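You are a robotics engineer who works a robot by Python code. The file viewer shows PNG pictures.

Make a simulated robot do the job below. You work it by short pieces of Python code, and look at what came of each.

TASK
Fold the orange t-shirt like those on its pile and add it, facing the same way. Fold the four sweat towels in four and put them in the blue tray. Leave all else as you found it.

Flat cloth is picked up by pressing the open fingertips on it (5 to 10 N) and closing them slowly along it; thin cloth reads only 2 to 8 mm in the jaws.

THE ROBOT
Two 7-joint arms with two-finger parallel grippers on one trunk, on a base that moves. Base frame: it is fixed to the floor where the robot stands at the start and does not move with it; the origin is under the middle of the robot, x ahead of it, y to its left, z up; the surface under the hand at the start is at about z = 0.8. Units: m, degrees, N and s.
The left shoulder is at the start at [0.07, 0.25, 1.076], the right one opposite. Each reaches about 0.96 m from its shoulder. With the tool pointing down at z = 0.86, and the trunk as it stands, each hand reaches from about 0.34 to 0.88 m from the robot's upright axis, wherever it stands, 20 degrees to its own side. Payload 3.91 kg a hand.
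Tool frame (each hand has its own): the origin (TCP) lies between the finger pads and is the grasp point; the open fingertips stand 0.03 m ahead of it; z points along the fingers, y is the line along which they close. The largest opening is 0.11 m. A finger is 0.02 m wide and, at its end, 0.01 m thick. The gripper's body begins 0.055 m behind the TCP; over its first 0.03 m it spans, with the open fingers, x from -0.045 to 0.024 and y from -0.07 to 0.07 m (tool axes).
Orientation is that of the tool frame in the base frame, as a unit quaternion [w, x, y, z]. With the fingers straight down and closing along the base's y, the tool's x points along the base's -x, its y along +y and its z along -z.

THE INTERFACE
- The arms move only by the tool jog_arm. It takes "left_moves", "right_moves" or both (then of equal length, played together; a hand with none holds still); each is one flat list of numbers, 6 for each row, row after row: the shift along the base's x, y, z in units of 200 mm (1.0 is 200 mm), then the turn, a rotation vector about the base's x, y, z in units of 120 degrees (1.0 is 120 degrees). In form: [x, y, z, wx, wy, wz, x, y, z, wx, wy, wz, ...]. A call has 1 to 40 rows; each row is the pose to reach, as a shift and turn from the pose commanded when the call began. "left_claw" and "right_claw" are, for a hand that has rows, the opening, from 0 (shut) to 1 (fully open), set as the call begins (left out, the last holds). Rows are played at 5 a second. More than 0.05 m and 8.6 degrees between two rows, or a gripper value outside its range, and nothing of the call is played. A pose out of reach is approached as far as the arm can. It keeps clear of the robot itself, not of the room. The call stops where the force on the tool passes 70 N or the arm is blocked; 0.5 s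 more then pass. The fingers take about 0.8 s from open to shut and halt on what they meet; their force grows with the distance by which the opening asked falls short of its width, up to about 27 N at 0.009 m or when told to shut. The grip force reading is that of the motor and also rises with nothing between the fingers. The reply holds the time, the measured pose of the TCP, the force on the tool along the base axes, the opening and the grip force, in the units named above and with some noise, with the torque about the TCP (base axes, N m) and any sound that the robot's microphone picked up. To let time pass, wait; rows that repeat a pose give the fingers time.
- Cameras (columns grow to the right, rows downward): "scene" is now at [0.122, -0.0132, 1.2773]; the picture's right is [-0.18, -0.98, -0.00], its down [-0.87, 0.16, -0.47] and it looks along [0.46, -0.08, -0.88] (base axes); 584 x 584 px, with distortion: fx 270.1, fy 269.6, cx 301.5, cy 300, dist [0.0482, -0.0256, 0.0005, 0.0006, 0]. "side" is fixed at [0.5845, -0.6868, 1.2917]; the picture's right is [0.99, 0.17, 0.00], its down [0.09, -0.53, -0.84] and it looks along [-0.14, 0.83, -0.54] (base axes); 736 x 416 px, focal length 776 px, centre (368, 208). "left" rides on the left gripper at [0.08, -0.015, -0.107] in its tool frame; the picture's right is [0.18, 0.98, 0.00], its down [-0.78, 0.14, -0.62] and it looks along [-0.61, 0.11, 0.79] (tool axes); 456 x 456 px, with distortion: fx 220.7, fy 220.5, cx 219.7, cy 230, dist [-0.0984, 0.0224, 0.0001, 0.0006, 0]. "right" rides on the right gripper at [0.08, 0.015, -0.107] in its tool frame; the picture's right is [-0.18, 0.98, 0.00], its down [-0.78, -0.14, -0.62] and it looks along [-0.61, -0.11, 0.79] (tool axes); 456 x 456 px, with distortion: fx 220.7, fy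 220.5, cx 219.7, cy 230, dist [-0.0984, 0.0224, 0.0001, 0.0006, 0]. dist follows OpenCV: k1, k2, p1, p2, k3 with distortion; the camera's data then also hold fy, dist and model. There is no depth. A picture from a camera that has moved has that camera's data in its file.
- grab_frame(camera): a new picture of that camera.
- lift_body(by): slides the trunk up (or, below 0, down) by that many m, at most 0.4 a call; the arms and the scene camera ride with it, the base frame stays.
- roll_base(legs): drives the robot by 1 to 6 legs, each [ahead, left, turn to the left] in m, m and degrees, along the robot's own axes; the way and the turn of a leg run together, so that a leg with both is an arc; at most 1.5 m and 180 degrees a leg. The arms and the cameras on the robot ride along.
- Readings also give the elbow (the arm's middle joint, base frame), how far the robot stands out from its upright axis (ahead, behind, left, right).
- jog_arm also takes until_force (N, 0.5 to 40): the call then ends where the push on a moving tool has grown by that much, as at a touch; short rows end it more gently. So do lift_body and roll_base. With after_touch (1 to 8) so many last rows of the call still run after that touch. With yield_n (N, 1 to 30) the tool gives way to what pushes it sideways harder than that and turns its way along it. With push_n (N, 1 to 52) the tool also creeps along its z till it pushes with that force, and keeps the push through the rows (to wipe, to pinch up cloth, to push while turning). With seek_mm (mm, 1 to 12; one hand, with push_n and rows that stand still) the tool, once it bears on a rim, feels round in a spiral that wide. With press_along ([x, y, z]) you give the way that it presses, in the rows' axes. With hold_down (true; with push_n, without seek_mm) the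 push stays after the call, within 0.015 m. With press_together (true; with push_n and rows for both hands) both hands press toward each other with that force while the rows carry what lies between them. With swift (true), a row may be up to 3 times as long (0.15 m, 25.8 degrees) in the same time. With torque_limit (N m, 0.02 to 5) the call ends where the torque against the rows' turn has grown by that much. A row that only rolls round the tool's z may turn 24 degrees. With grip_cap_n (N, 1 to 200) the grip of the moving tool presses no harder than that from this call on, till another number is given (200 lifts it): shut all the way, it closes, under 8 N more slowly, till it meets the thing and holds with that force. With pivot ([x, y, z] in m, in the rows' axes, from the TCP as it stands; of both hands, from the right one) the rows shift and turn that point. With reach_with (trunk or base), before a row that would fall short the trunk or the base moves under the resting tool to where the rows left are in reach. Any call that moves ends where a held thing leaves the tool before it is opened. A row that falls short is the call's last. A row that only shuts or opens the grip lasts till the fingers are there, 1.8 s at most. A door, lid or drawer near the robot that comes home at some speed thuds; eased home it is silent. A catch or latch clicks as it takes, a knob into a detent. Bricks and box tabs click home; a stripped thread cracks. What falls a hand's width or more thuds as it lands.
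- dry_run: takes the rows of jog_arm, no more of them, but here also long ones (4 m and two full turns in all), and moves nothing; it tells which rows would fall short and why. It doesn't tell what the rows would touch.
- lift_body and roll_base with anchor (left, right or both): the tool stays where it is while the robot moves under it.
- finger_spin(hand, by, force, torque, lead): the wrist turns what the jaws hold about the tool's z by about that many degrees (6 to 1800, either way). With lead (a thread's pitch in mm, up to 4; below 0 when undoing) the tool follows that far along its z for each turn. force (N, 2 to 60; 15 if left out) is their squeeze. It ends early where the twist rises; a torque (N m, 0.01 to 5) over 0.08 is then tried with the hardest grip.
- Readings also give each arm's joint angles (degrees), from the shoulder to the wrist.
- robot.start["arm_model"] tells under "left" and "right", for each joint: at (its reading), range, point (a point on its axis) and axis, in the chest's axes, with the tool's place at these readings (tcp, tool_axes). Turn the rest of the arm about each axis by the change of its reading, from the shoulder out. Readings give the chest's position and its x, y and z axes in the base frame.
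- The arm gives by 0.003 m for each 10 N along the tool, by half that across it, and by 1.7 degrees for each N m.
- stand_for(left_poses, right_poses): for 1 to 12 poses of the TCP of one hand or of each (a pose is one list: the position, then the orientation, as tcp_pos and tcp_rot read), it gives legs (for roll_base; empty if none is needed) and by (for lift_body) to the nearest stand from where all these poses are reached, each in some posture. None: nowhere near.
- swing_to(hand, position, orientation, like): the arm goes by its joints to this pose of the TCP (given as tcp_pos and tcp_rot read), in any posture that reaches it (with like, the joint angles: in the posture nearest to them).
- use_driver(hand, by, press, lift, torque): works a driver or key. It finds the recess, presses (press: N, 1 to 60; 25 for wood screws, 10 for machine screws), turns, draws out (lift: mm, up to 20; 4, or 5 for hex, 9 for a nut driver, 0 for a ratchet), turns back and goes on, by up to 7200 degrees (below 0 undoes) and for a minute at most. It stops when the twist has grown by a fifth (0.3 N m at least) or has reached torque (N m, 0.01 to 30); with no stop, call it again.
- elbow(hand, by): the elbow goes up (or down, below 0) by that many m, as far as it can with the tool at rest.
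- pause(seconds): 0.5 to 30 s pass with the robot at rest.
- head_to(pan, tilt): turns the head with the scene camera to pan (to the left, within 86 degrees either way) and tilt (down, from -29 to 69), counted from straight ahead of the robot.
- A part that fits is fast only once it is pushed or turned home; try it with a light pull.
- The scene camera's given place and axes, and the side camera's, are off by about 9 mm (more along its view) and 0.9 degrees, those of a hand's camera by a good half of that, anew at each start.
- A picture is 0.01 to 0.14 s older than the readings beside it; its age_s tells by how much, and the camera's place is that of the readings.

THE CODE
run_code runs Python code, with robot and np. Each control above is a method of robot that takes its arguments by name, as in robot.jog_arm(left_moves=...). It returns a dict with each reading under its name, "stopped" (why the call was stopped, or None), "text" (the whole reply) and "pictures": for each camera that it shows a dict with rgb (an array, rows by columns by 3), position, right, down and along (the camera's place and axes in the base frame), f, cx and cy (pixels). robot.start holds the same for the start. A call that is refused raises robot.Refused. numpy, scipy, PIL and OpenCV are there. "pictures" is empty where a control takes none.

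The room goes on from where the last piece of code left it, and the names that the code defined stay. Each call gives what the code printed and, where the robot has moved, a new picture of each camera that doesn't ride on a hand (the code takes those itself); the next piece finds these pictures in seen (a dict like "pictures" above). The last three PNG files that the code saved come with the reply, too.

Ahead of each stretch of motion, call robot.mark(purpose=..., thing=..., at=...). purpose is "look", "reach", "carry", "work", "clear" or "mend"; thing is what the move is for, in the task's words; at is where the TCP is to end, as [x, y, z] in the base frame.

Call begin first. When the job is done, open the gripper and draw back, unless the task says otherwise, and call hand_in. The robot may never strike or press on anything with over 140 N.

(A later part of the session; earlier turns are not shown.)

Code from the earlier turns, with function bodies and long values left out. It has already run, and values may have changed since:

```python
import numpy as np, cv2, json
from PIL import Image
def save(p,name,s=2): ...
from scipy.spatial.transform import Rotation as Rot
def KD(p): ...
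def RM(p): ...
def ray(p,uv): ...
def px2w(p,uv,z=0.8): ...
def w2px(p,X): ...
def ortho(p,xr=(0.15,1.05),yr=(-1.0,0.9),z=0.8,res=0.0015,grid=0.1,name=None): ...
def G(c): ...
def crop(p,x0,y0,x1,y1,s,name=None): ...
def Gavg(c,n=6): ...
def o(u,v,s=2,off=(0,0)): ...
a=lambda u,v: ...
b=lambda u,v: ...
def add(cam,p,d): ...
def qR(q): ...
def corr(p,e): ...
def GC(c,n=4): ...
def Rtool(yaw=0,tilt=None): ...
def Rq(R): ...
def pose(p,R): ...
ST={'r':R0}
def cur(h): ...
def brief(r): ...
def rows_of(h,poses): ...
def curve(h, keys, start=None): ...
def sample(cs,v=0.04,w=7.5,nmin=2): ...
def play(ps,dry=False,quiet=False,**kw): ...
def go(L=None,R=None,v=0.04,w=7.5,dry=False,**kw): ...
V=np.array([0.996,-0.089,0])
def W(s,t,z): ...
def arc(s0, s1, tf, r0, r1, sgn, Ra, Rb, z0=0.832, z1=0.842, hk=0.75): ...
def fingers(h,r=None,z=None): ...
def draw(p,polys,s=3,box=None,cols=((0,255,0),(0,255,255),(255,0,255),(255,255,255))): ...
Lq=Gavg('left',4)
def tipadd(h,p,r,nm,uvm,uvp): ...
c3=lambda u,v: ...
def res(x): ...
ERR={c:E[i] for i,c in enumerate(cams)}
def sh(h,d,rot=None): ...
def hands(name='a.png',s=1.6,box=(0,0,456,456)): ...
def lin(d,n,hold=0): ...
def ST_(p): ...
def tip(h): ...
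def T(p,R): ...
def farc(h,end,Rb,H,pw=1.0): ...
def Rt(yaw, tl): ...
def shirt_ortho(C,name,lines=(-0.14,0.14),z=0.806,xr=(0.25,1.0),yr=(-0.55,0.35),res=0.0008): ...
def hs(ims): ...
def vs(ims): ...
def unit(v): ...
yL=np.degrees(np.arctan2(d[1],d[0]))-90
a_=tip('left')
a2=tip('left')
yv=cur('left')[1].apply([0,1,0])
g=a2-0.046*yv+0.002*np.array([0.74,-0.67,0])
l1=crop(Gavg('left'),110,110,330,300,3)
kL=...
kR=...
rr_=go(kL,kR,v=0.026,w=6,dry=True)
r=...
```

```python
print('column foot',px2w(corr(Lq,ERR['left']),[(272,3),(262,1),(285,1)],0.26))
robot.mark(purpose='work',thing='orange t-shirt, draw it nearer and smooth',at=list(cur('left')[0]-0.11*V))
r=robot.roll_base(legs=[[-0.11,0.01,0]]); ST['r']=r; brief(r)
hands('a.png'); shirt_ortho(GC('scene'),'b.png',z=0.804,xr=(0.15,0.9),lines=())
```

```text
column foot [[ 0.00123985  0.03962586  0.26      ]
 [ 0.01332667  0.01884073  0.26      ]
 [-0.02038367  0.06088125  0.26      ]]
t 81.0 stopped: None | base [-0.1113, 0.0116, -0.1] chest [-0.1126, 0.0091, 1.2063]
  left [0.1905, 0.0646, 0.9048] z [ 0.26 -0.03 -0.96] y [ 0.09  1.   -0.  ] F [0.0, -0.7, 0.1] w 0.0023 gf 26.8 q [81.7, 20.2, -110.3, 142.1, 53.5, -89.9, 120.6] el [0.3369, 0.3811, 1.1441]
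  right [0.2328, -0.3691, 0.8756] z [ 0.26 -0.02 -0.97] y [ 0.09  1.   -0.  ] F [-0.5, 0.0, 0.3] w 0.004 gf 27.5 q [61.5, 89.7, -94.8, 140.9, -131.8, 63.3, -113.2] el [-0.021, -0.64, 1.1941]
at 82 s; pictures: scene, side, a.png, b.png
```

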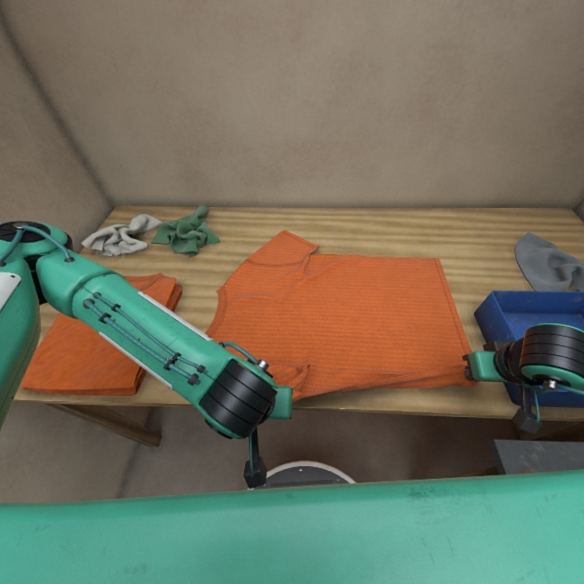

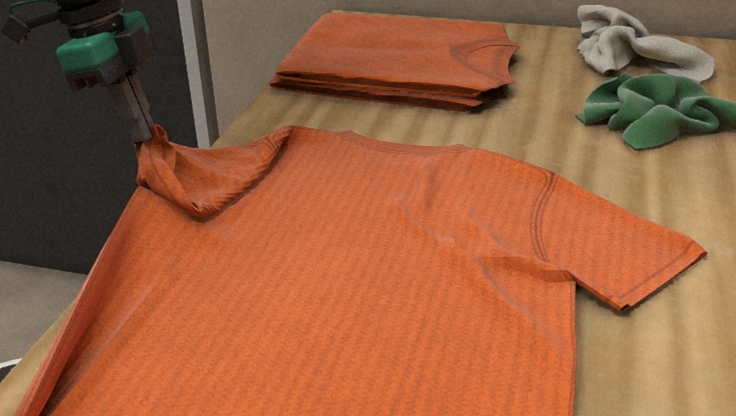

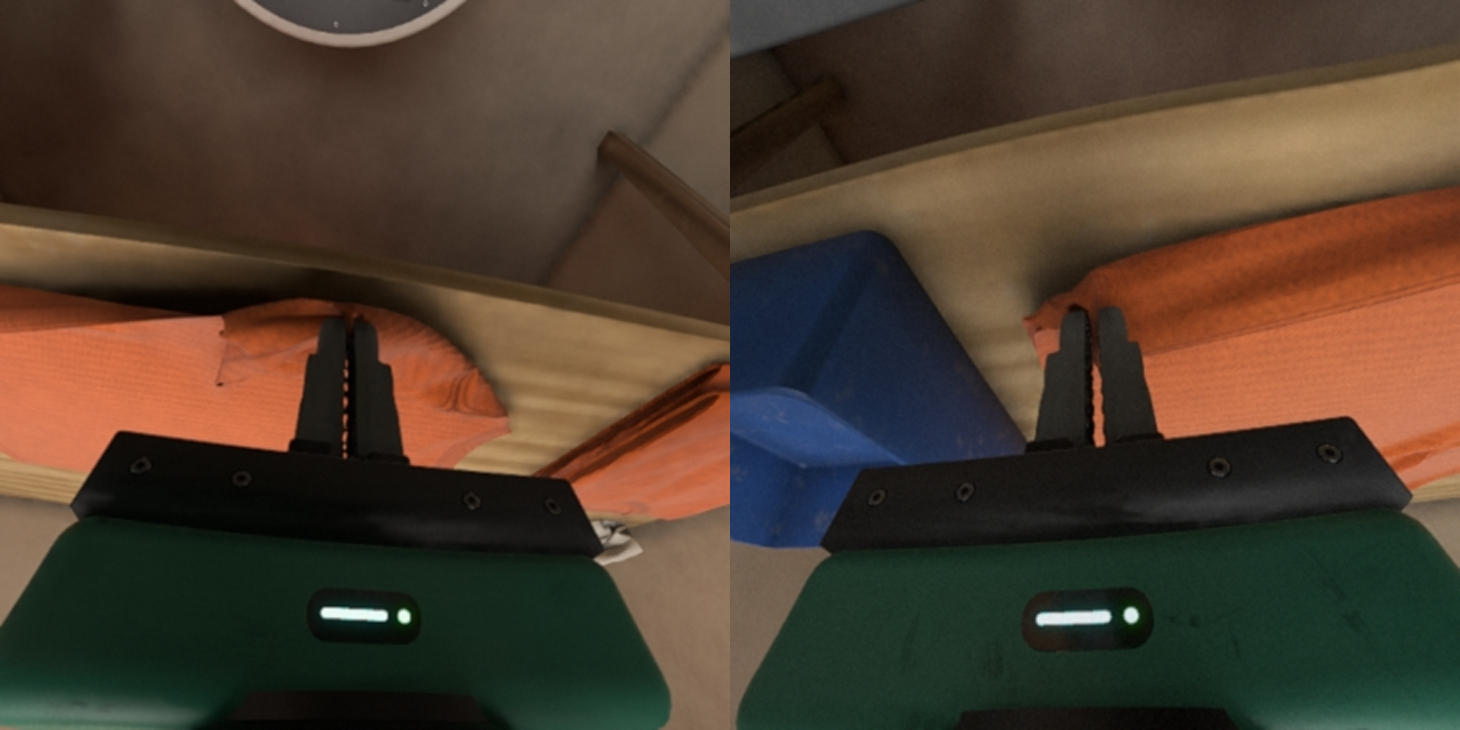

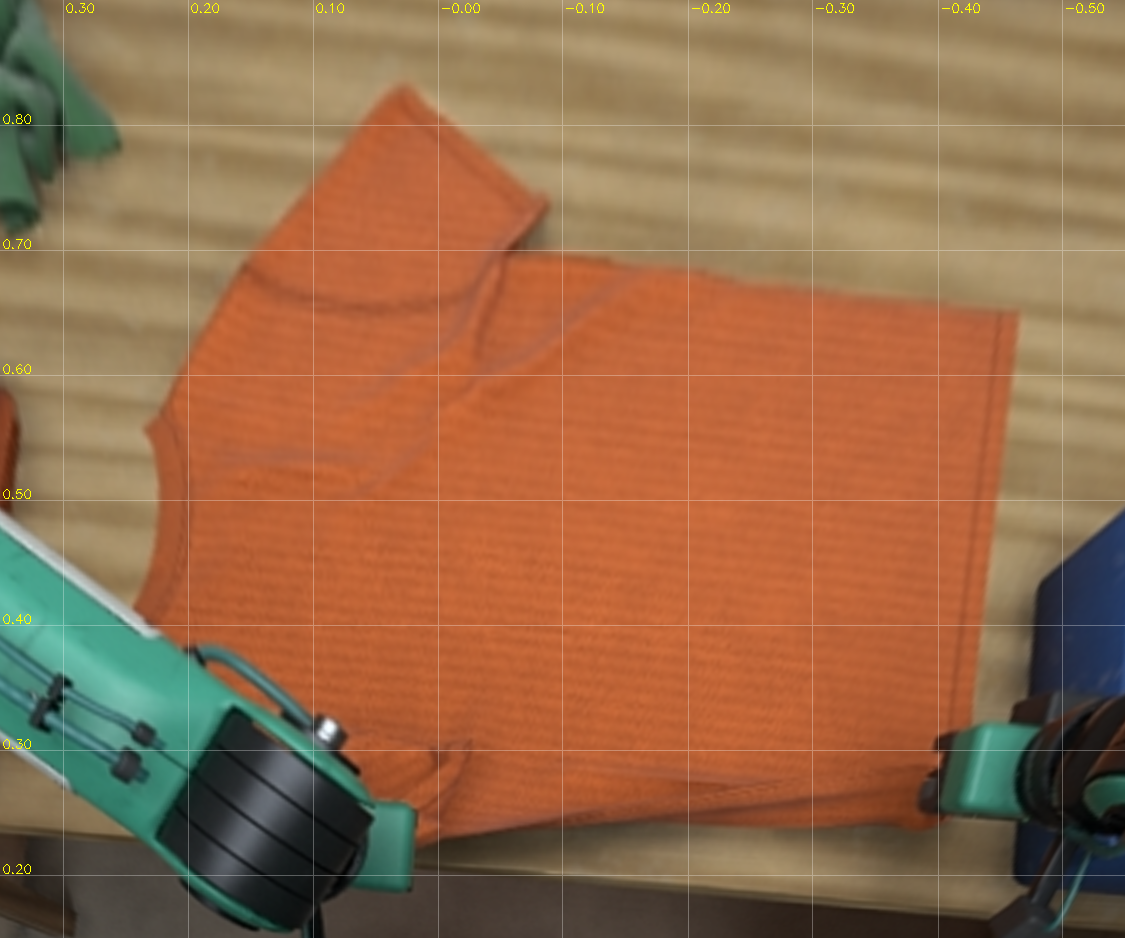

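```python
S=GC('side',6);C=GC('scene',6)
crop(S,100,90,400,260,4,'a.png')
print(px2w(S,[(346,130),(466,144),(293,126),(555,172),(696,240),(707,254),(626,309),(576,283)],0.803).round(3))
crop(GC('left'),100,160,360,300,4,'b.png')
```

```text
[[ 0.397  0.252  0.803]
 [ 0.563  0.235  0.803]
 [ 0.322  0.254  0.803]
 [ 0.676  0.177  0.803]
 [ 0.821  0.05   0.803]
 [ 0.828  0.025  0.803]
 [ 0.733 -0.08   0.803]
 [ 0.689 -0.046  0.803]]
at 82 s; pictures: a.png, b.png
```

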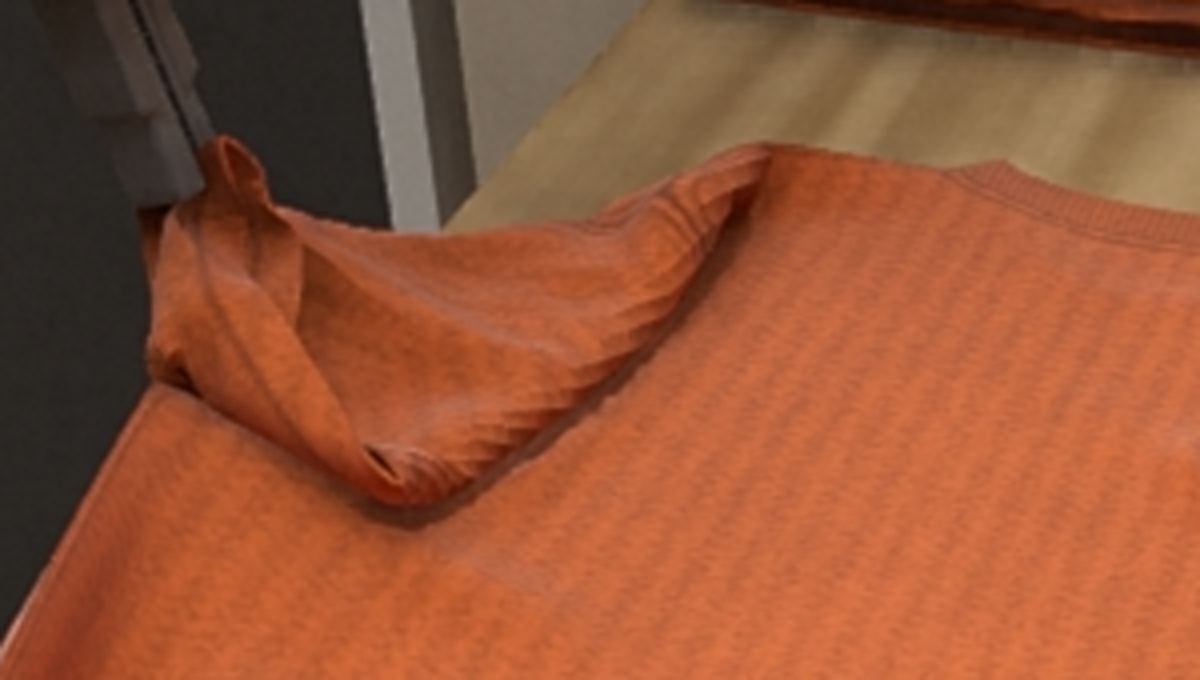

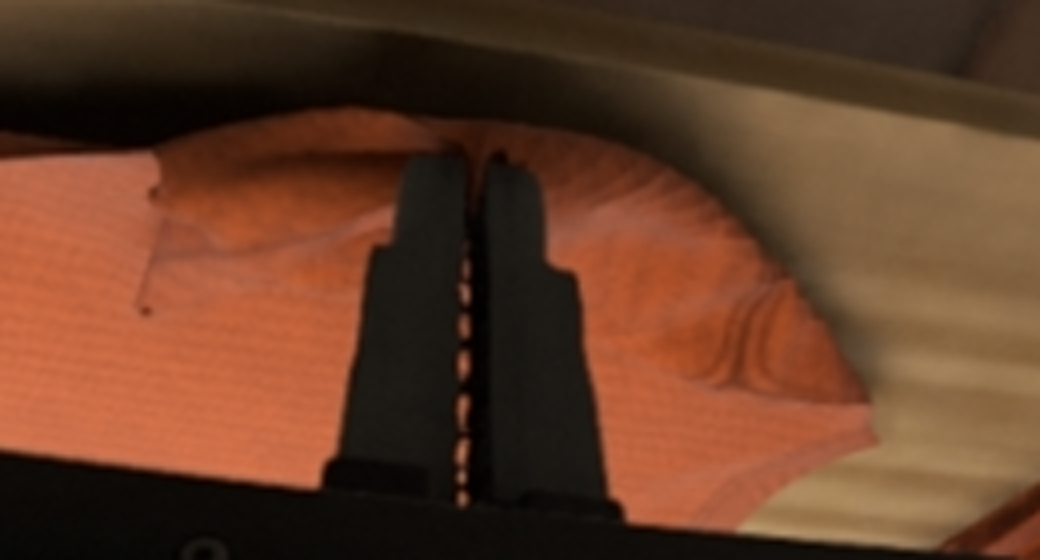

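```python
O=np.array([0.406,-0.441,0]); A0=-5.9; U=np.array([0.1028,0.9947,0]); V=np.array([0.9947,-0.1028,0])
print(ST_(tip('left')),ST_(tip('right')))
kL=[T(W(0.474,-0.195,0.935),Rt(-12,-12)),T(W(0.478,-0.105,0.945),Rt(-22,-10)),T(W(0.478,-0.015,0.88),Rt(-33,-5)),T(W(0.458,0.016,0.813),Rt(-39,0))]
kR=[T(W(0.048,-0.16,0.862),Rt(-6,-12)),T(W(0.054,-0.12,0.864),Rt(-6,-10)),T(W(0.055,-0.082,0.84),Rt(-6,-5)),T(W(0.045,-0.064,0.812),Rt(-6,0))]
robot.mark(purpose='work',thing='orange t-shirt, fold the near side in',at=list(kL[-1][0]))
r=go(kL,kR,v=0.03,w=6)
hands('a.png'); shirt_ortho(GC('scene'),'b.png',z=0.807,xr=(0.15,0.9))
```

```text
(0.4808063300091713, -0.2584132560924747) (0.05382521252833428, -0.1718132213660674)
t 85.5 stopped: None | base [-0.1112, 0.0116, -0.1] chest [-0.1072, 0.0095, 1.2054]
  left [0.4722, 0.0133, 0.8418] z [-0.    0.01 -1.  ] y [0.63 0.78 0.  ] F [0.1, 0.1, 0.6] w 0.0023 gf 26.8 q [81.8, 14.8, -104.6, 85.5, 83.0, -73.1, 34.0] el [0.3471, 0.3439, 1.1441]
  right [0.35, -0.3898, 0.8406] z [-0.  0. -1.] y [ 0.1   0.99 -0.  ] F [0.4, -0.1, 0.2] w 0.004 gf 26.8 q [65.1, 73.4, -89.1, 114.5, -106.5, 72.3, -130.5] el [0.0821, -0.617, 1.149]
   ["left joints allow a turn about the tool's z of: [200.0, -140.0]", "right joints allow a turn about the tool's z of: [300.0, -40.0]"]
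at 85 s; pictures: scene, side, a.png, b.png
```

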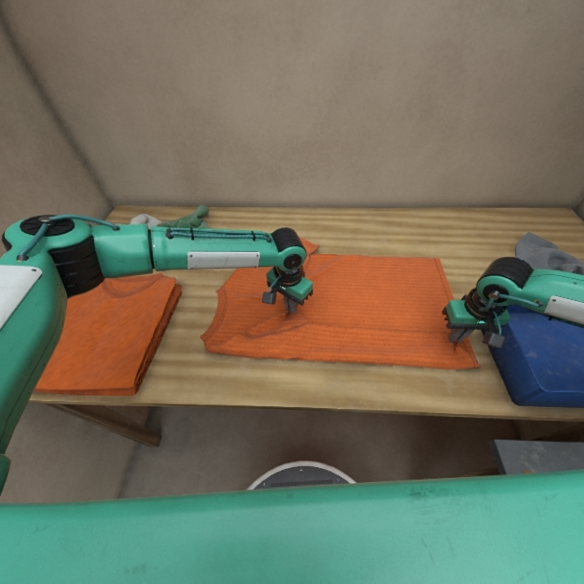

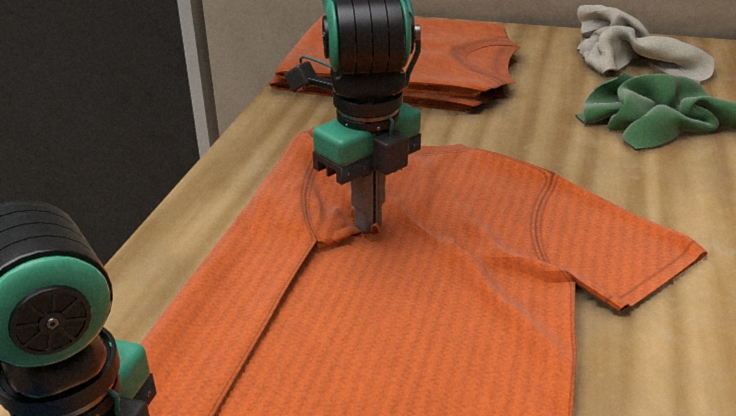

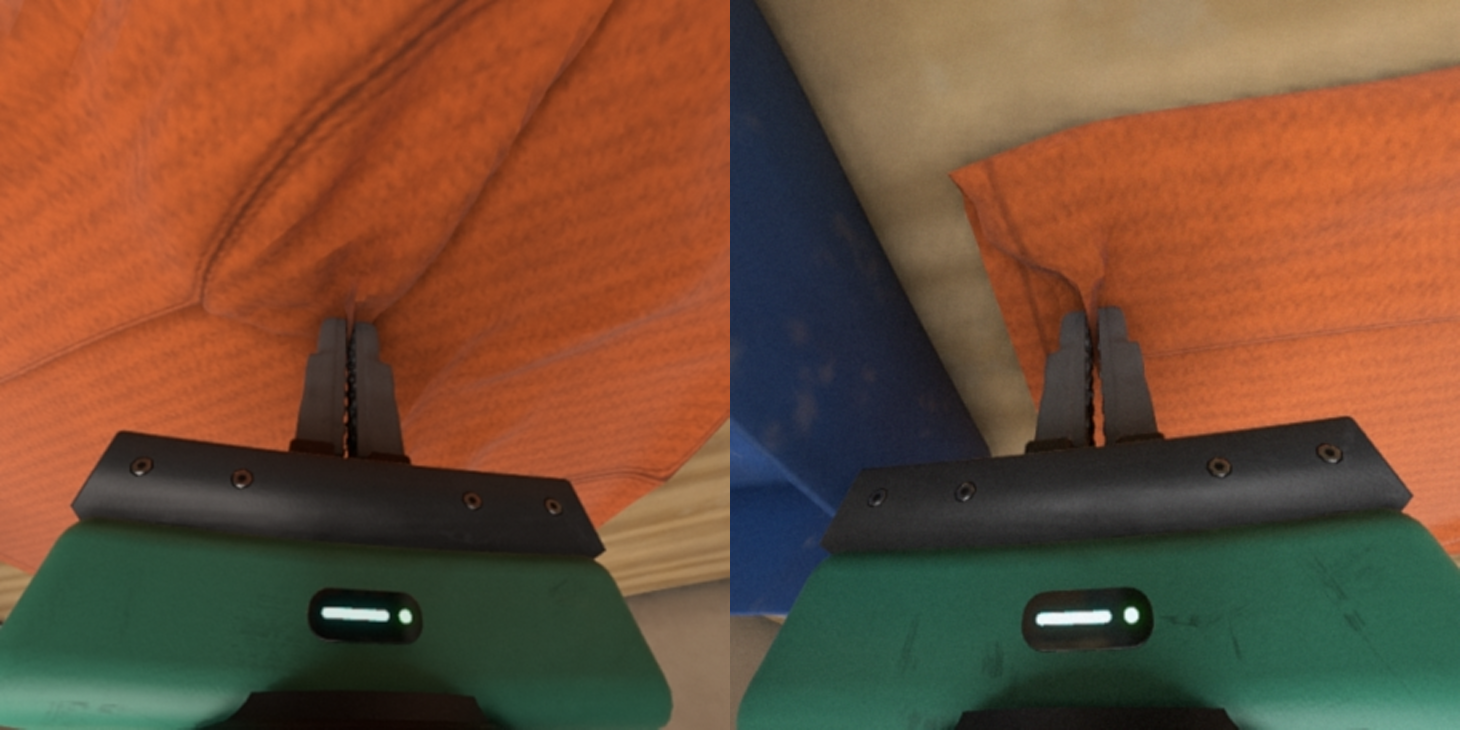

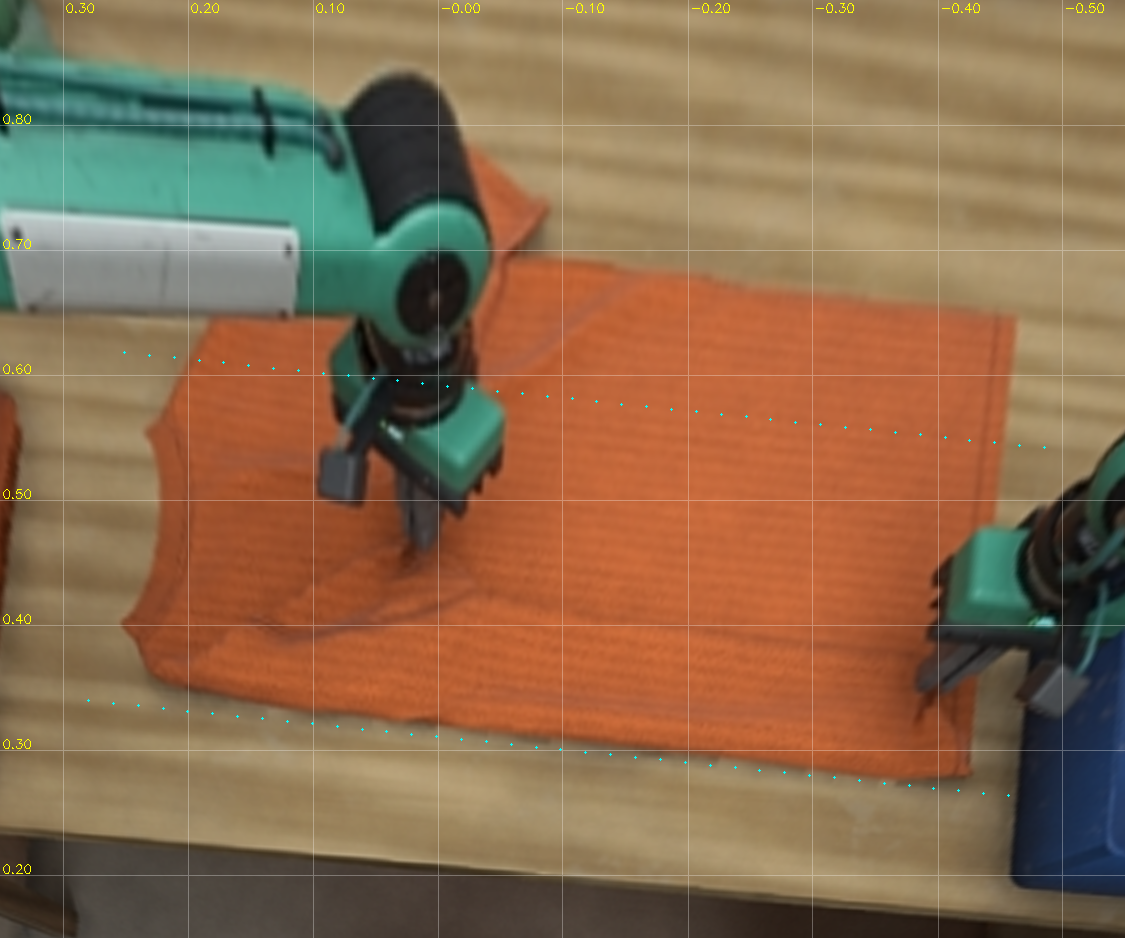

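```python
robot.mark(purpose='clear',thing='orange t-shirt, near flap',at=list(W(0.47,0.05,0.90)))
a_=tip('left');b_=tip('right')
go([T(a_+0.004*U+[0,0,-0.001],Rt(-39,0))],[T([b_[0],b_[1],0.807]+0.003*U,Rt(-6,0))],quiet=True)
r=robot.jog_arm(left_moves=lin([0,0,0],2),right_moves=lin(-0.014*U,2),left_claw=0.25,right_claw=0.35); ST['r']=r
a_=tip('left');b_=tip('right')
r=go([T(a_+[0,0,0.025],Rt(-39,0)),T(a_+[0.05,0,0.08],Rt(-55,0))],[T(b_+[0,0,0.025],Rt(-6,0)),T(b_+[0.06,0,0.08],Rt(-25,0))],v=0.03)
hands('a.png'); shirt_ortho(GC('scene'),'b.png',z=0.807,xr=(0.15,0.9))
```

```text
t 88.9 stopped: None | base [-0.1112, 0.0116, -0.1] chest [-0.1068, 0.0094, 1.2055]
  left [0.5226, 0.0164, 0.9206] z [ 0.01 -0.   -1.  ] y [0.82 0.58 0.  ] F [0.2, 0.2, -0.5] w 0.0273 gf 0.0 q [87.7, 14.4, -100.8, 80.0, 89.5, -78.0, 11.1] el [0.353, 0.34, 1.1859]
  right [0.4091, -0.4006, 0.917] z [ 0.  0. -1.] y [0.43 0.9  0.  ] F [0.5, -0.3, -0.1] w 0.038 gf 0.0 q [73.3, 70.6, -84.6, 108.3, -98.6, 81.7, -116.7] el [0.106, -0.61, 1.1628]
   ["left joints allow a turn about the tool's z of: [180.0, -160.0]", "right joints allow a turn about the tool's z of: [290.0, -50.0]"]
at 89 s; pictures: scene, side, a.png, b.png
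```

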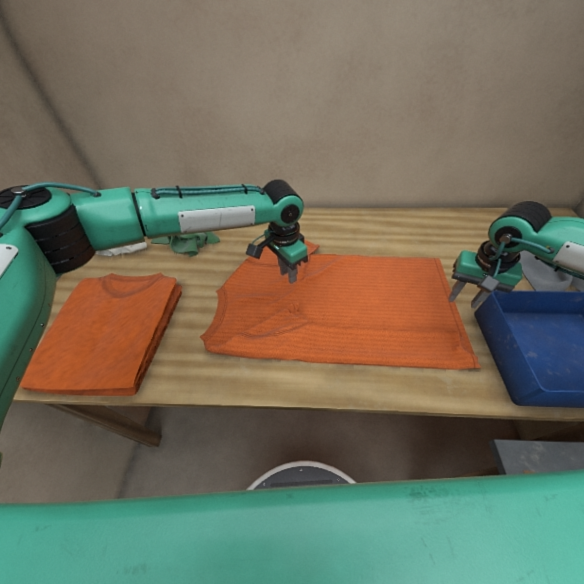

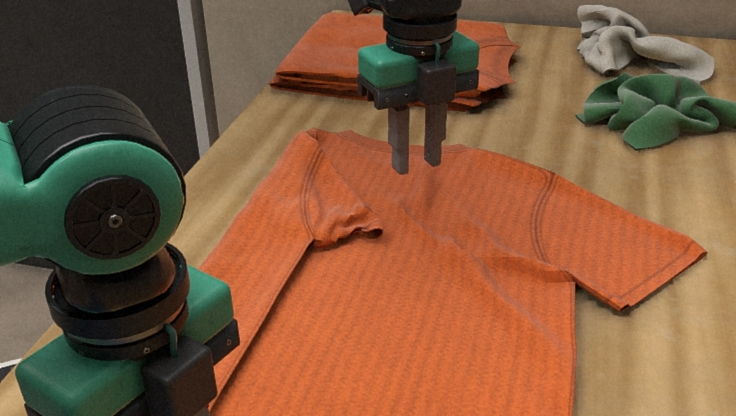

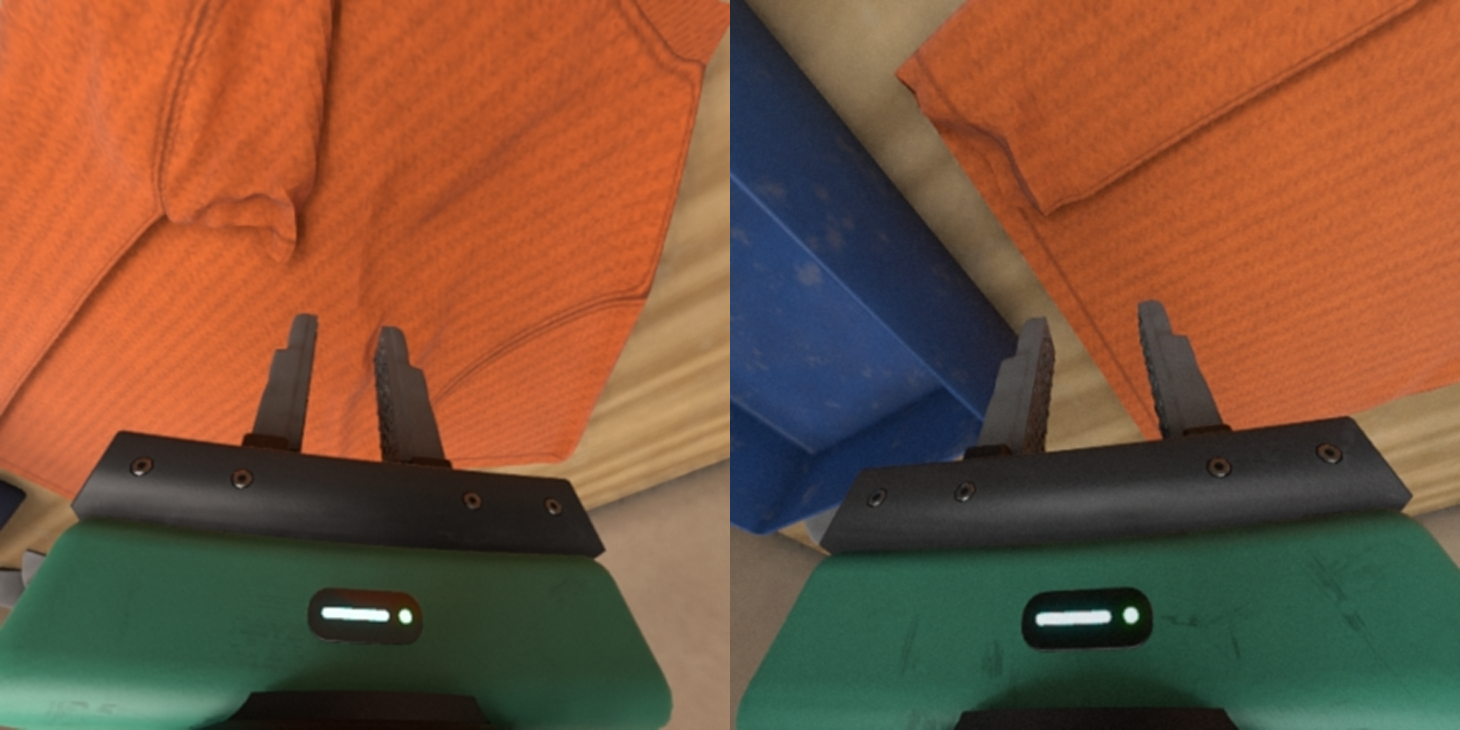

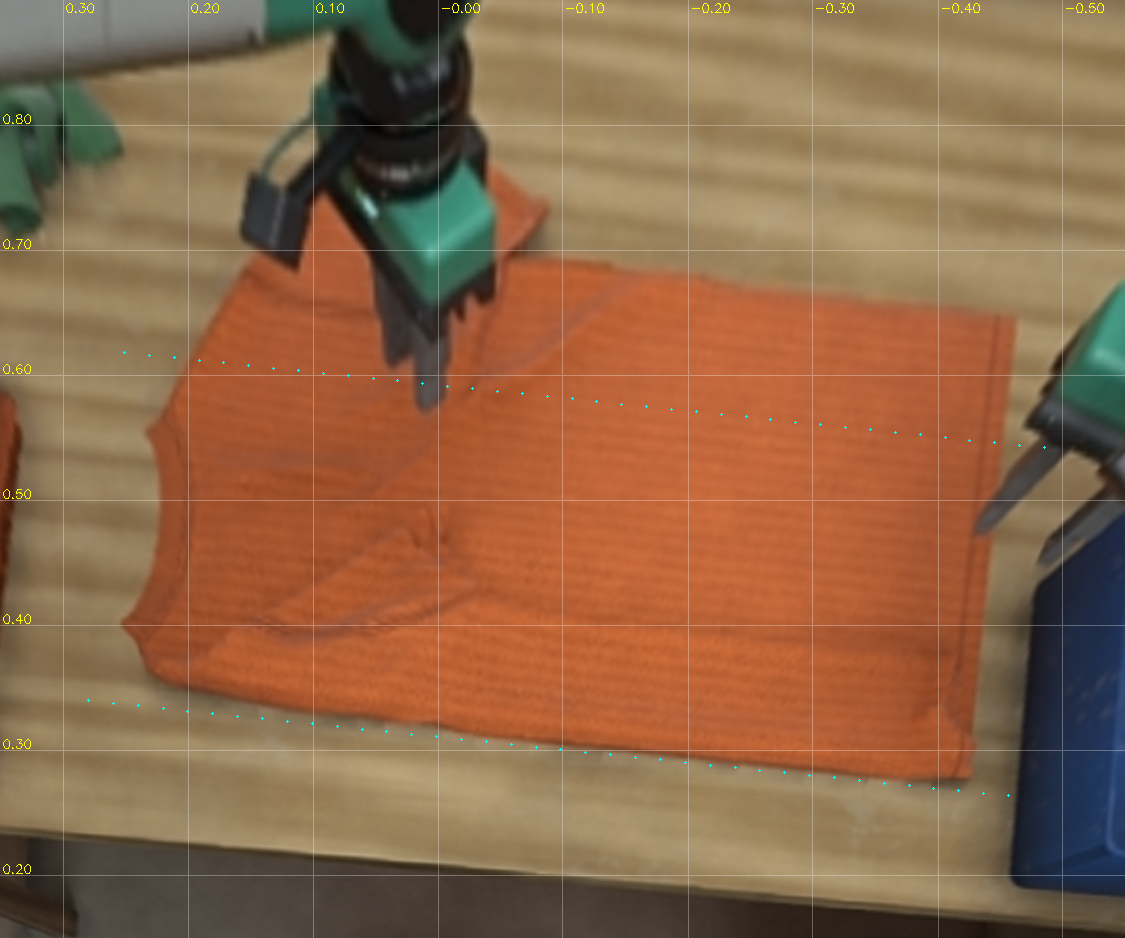

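```python
robot.mark(purpose='reach',thing='orange t-shirt, far sleeve and hem corner',at=[0.80,0.03,0.85])
r=robot.roll_base(legs=[[0.13,0.003,-22]],anchor='both'); ST['r']=r; brief(r)
r=robot.head_to(pan=13,tilt=56); ST['r']=r
C=GC('scene',6); S=GC('side',4)
shirt_ortho(C,'b.png',z=0.803,xr=(0.15,0.9))
print(px2w(S,[(707,253),(626,309),(576,283)],0.803).round(3))
```

```text
t 92.9 stopped: None | base [0.0189, -0.0101, -22.4] chest [0.0201, -0.0129, 1.2063]
  left [0.5223, 0.0149, 0.9203] z [ 0.01 -0.   -1.  ] y [0.82 0.57 0.  ] F [0.3, -0.2, -0.5] w 0.0273 gf 0.0 q [89.6, 52.1, -105.9, 124.2, 80.0, -76.7, 40.3] el [0.534, 0.3749, 1.1979]
  right [0.4078, -0.4023, 0.9172] z [-0.  0. -1.] y [ 0.43  0.9  -0.  ] F [0.0, -0.6, 0.1] w 0.038 gf 0.1 q [74.6, 49.5, -86.7, 114.8, -102.5, 86.7, -111.3] el [0.124, -0.64, 1.1341]
[[ 0.828  0.027  0.803]
 [ 0.733 -0.08   0.803]
 [ 0.689 -0.046  0.803]]
at 94 s; pictures: scene, side, b.png
```

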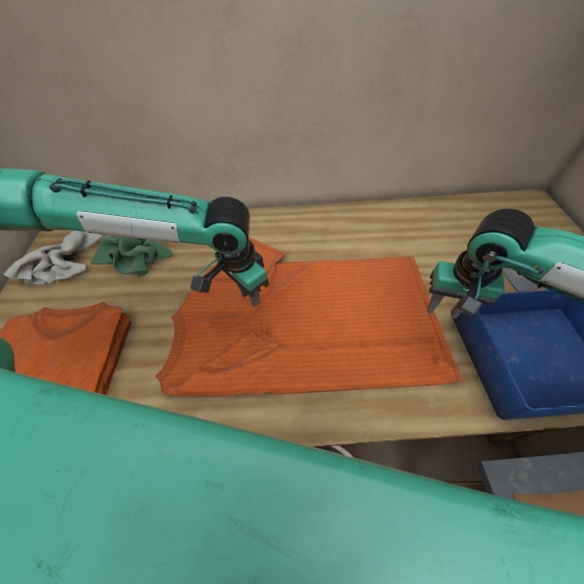

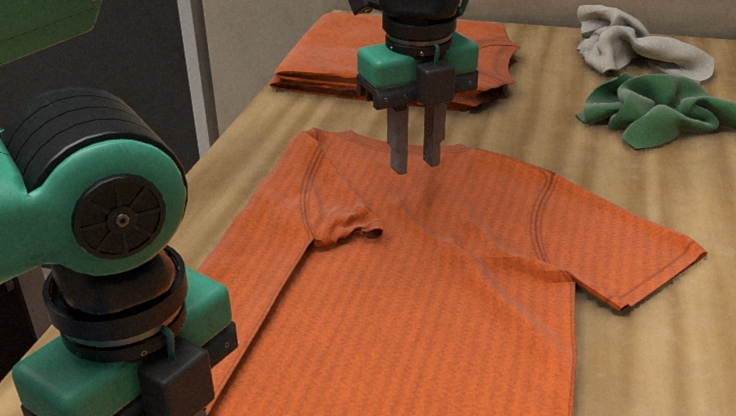

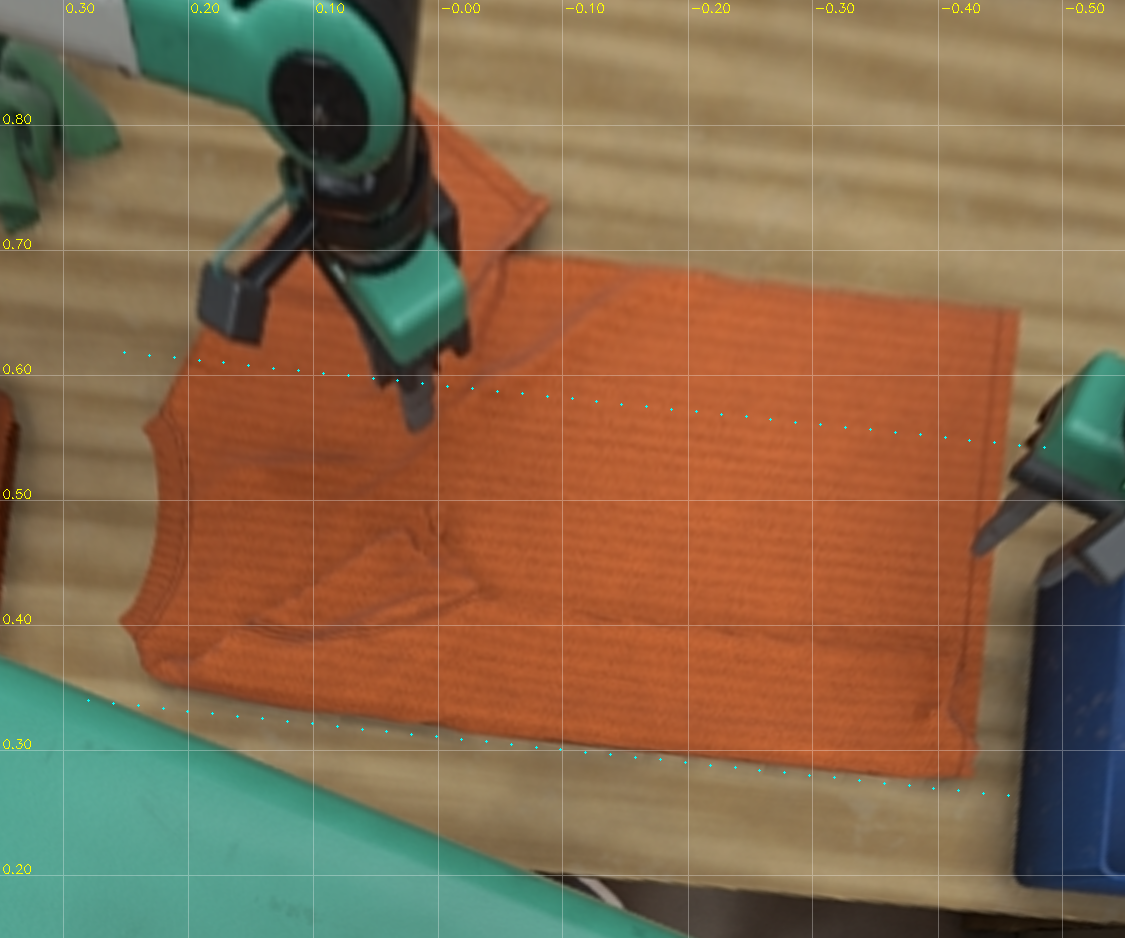

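```python
def Rs(yaw,ax,tl): return Rot.from_rotvec(np.radians(tl)*unit(ax))*Rt(yaw,0)
Y=A0-90
gL=np.array([0.829,0.027,0])-0.031*V; gR=np.array([0.651,-0.465,0])-0.027*V+0.014*U
print(ST_(gL),ST_(gR))
zz=lambda p,z:np.array([p[0],p[1],z])
kL=[T(zz(gL,0.87)-0.04*V,Rt(Y+5,0)),T(zz(gL,0.822),Rt(Y,0))]; kR=[T(zz(gR,0.87)-0.04*V,Rt(Y+10,0)),T(zz(gR,0.822),Rt(Y,0))]
p1=sample({'left':curve('left',kL),'right':curve('right',kR)})
for tl in (0,15,25):
    fL=[T(W(0.512,0.26,0.91),Rs(Y,U,-tl*0.3)),T(W(0.512,0.13,0.935),Rs(Y,U,-tl*0.6)),T(W(0.512,0.01,0.885),Rs(Y,U,-tl)),T(W(0.512,-0.035,0.82),Rs(Y,U,-tl))]
    fR=[T(W(0.014,0.18,0.84),Rs(Y,U,-10)),T(W(0.014,0.145,0.85),Rs(Y,U,-20)),T(W(0.014,0.11,0.835),Rs(Y,U,-30)),T(W(0.014,0.095,0.815),Rs(Y,U,-35))]
    p2=sample({'left':curve('left',fL,kL[-1]),'right':curve('right',fR,kR[-1])})
    play({h:p1[h]+p2[h] for h in p1},dry=True)
```

```text
(0.509004, 0.3416478261699999) (0.015313143019999956, 0.21916880989000004)
DRY 26 every row is in reach
DRY 26 left hand would fall short: row 24, 25 (row 24: joint 4 at its end (1 is at the shoulder); short by 0.016 m and 0.0 degrees; another posture of the arm reaches the last pose; with reach_with the robot looks for a place from which the rows are in reach)
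DRY 27 left hand would fall short: row 24, 25, 26, 27 (row 24: joint 4 at its end (1 is at the shoulder); short by 0.034 m and 3.0 degrees; the last pose is in reach with the trunk moved by 0.05 m; with reach_with the robot looks for a place from which the rows are in reach)
at 94 s; pictures: scene, side
```

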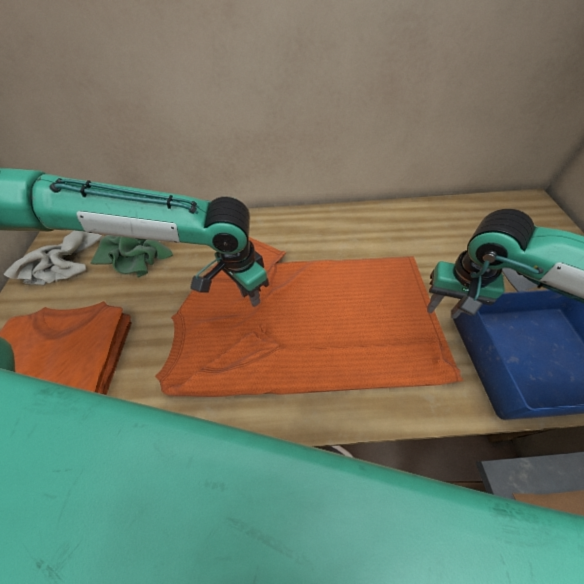

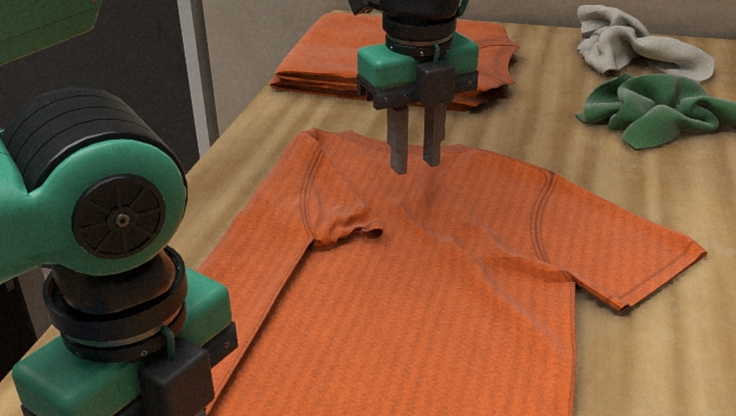

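```python
robot.mark(purpose='reach',thing='orange t-shirt, far sleeve tip and hem corner',at=list(kL[-1][0]))
r=play(p1,left_claw=0.27,right_claw=0.27)
def landing(name='a.png',z=0.803,box=(110,130,330,300),hs_=('left','right')):
    Image.fromarray(np.hstack([draw(GC(h),[fingers(h),fingers(h,z=z)],3,box) for h in hs_])).save(name)
landing()
```

```text
t 97.6 stopped: None | base [0.0188, -0.0101, -22.4] chest [0.0206, -0.0129, 1.2061]
  left [0.7979, 0.0297, 0.8527] z [ 0. -0. -1.] y [ 1.  -0.1  0. ] F [0.2, -0.1, -0.3] w 0.0304 gf 0.1 q [82.5, 39.6, -102.5, 68.6, 90.9, -71.4, -43.8] el [0.5621, 0.2951, 1.1587]
  right [0.6249, -0.4493, 0.852] z [-0.   -0.01 -1.  ] y [ 0.99 -0.1  -0.  ] F [0.1, -0.4, 0.3] w 0.03 gf 0.1 q [72.4, 23.5, -82.8, 62.8, -104.8, 82.7, -67.0] el [0.267, -0.536, 1.0952]
   ["left joints allow a turn about the tool's z of: [120.0, -210.0]", "right joints allow a turn about the tool's z of: [260.0, -100.0]"]
at 98 s; pictures: scene, side, a.png
```

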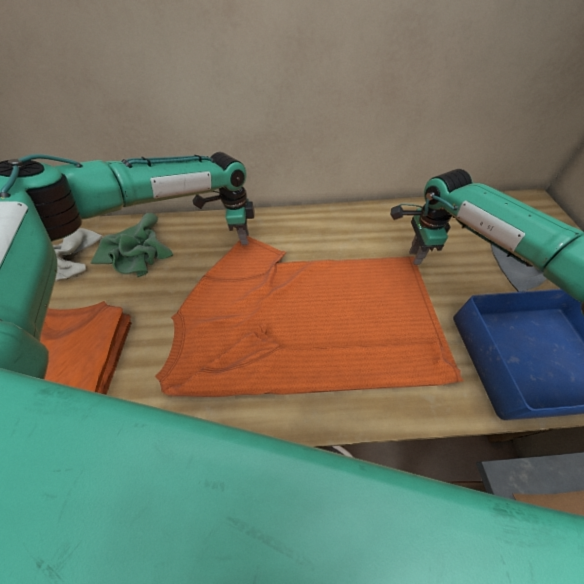

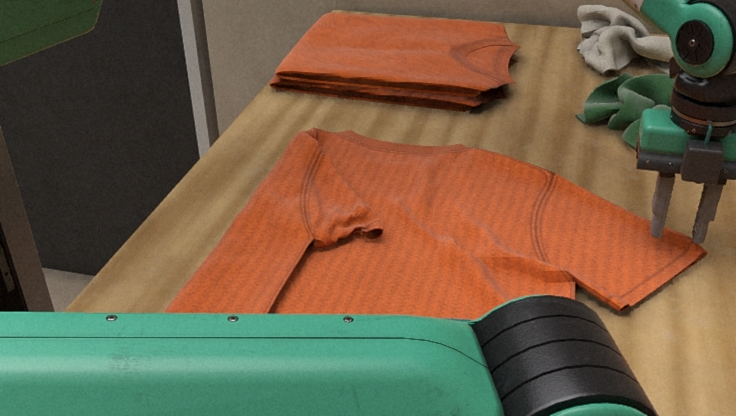

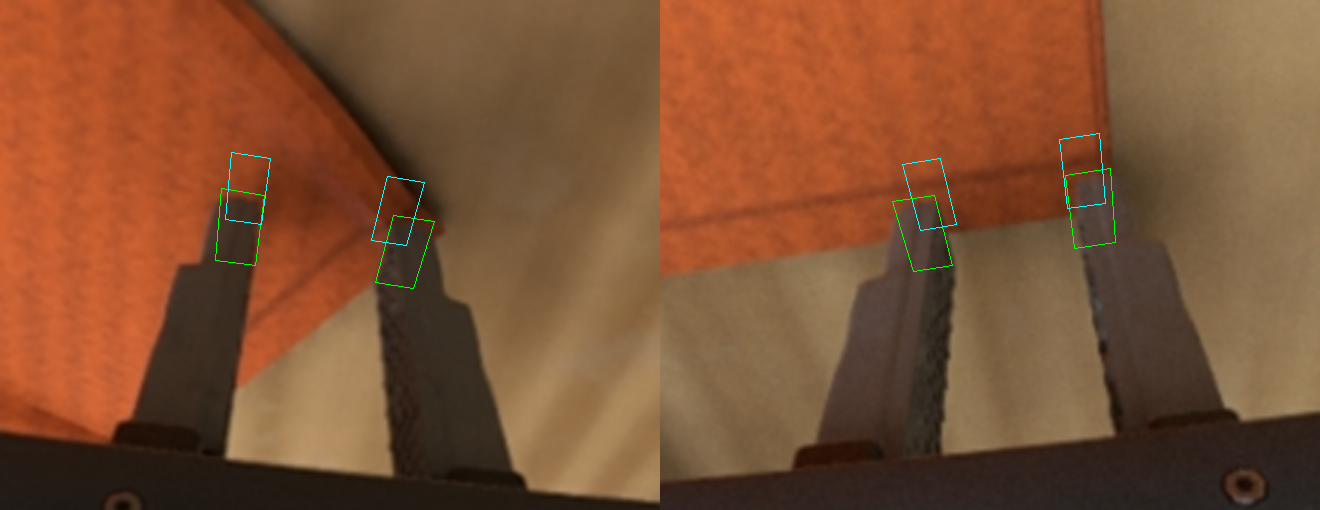

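```python
def pinch(dL=None,dR=None,n=10,F=6):
    hs_=[h for h,d in (('left',dL),('right',dR)) if d is not None]; D={'left':dL,'right':dR}
    r=robot.jog_arm(**{h+'_moves':lin([0,0,0],4) for h in hs_},push_n=F); ST['r']=r
    print('pressed',[(r[h+'_tcp_pos'],r[h+'_ft_force']) for h in hs_])
    r=robot.jog_arm(**{h+'_moves':lin(D[h],n,1) for h in hs_},**{h+'_claw':0 for h in hs_},push_n=F,grip_cap_n=6); ST['r']=r
    print('closing',[r[h+'_grip_width'] for h in hs_])
    r=robot.jog_arm(**{h+'_moves':lin([0,0,0],2) for h in hs_},**{h+'_claw':0 for h in hs_},grip_cap_n=200); ST['r']=r
    brief(r); return r
a_=tip('left');b_=tip('right')
robot.mark(purpose='work',thing='orange t-shirt, pinch far sleeve tip and hem corner',at=list(zz(a_,0.833)))
go([T(zz(a_-0.003*U,0.808),Rt(Y,0))],[T(zz(b_+0.003*U+0.002*V,0.807),Rt(Y,0))],quiet=True)
r=pinch(-0.012*V,-0.012*V,n=9)
hands('a.png',3,(110,130,330,300)); shirt_ortho(GC('scene'),'b.png',z=0.803,xr=(0.15,0.9))
```

```text
pressed [([0.7982, 0.0259, 0.834], [-0.3, 0.8, 5.7]), ([0.6276, -0.447, 0.8305], [0.3, -0.5, 6.1])]
closing [0.0023, 0.0053]
t 103.1 stopped: None | base [0.0188, -0.0101, -22.4] chest [0.0198, -0.0127, 1.2042]
  left [0.7858, 0.0266, 0.8342] z [ 0.01 -0.   -1.  ] y [ 0.99 -0.11  0.01] F [1.3, -0.8, 4.4] w 0.0019 gf 26.8 q [81.8, 39.6, -104.1, 70.3, 90.2, -69.3, -42.7] el [0.5608, 0.2949, 1.1529]
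  right [0.6164, -0.4456, 0.8305] z [-0.    0.01 -1.  ] y [ 0.99 -0.1  -0.  ] F [0.4, 0.4, 6.1] w 0.0032 gf 27.0 q [70.8, 23.9, -83.1, 63.5, -105.0, 81.2, -66.8] el [0.261, -0.537, 1.0831]
   ["left joints allow a turn about the tool's z of: [120.0, -210.0]", "right joints allow a turn about the tool's z of: [260.0, -100.0]"]
at 103 s; pictures: scene, side, a.png, b.png
```

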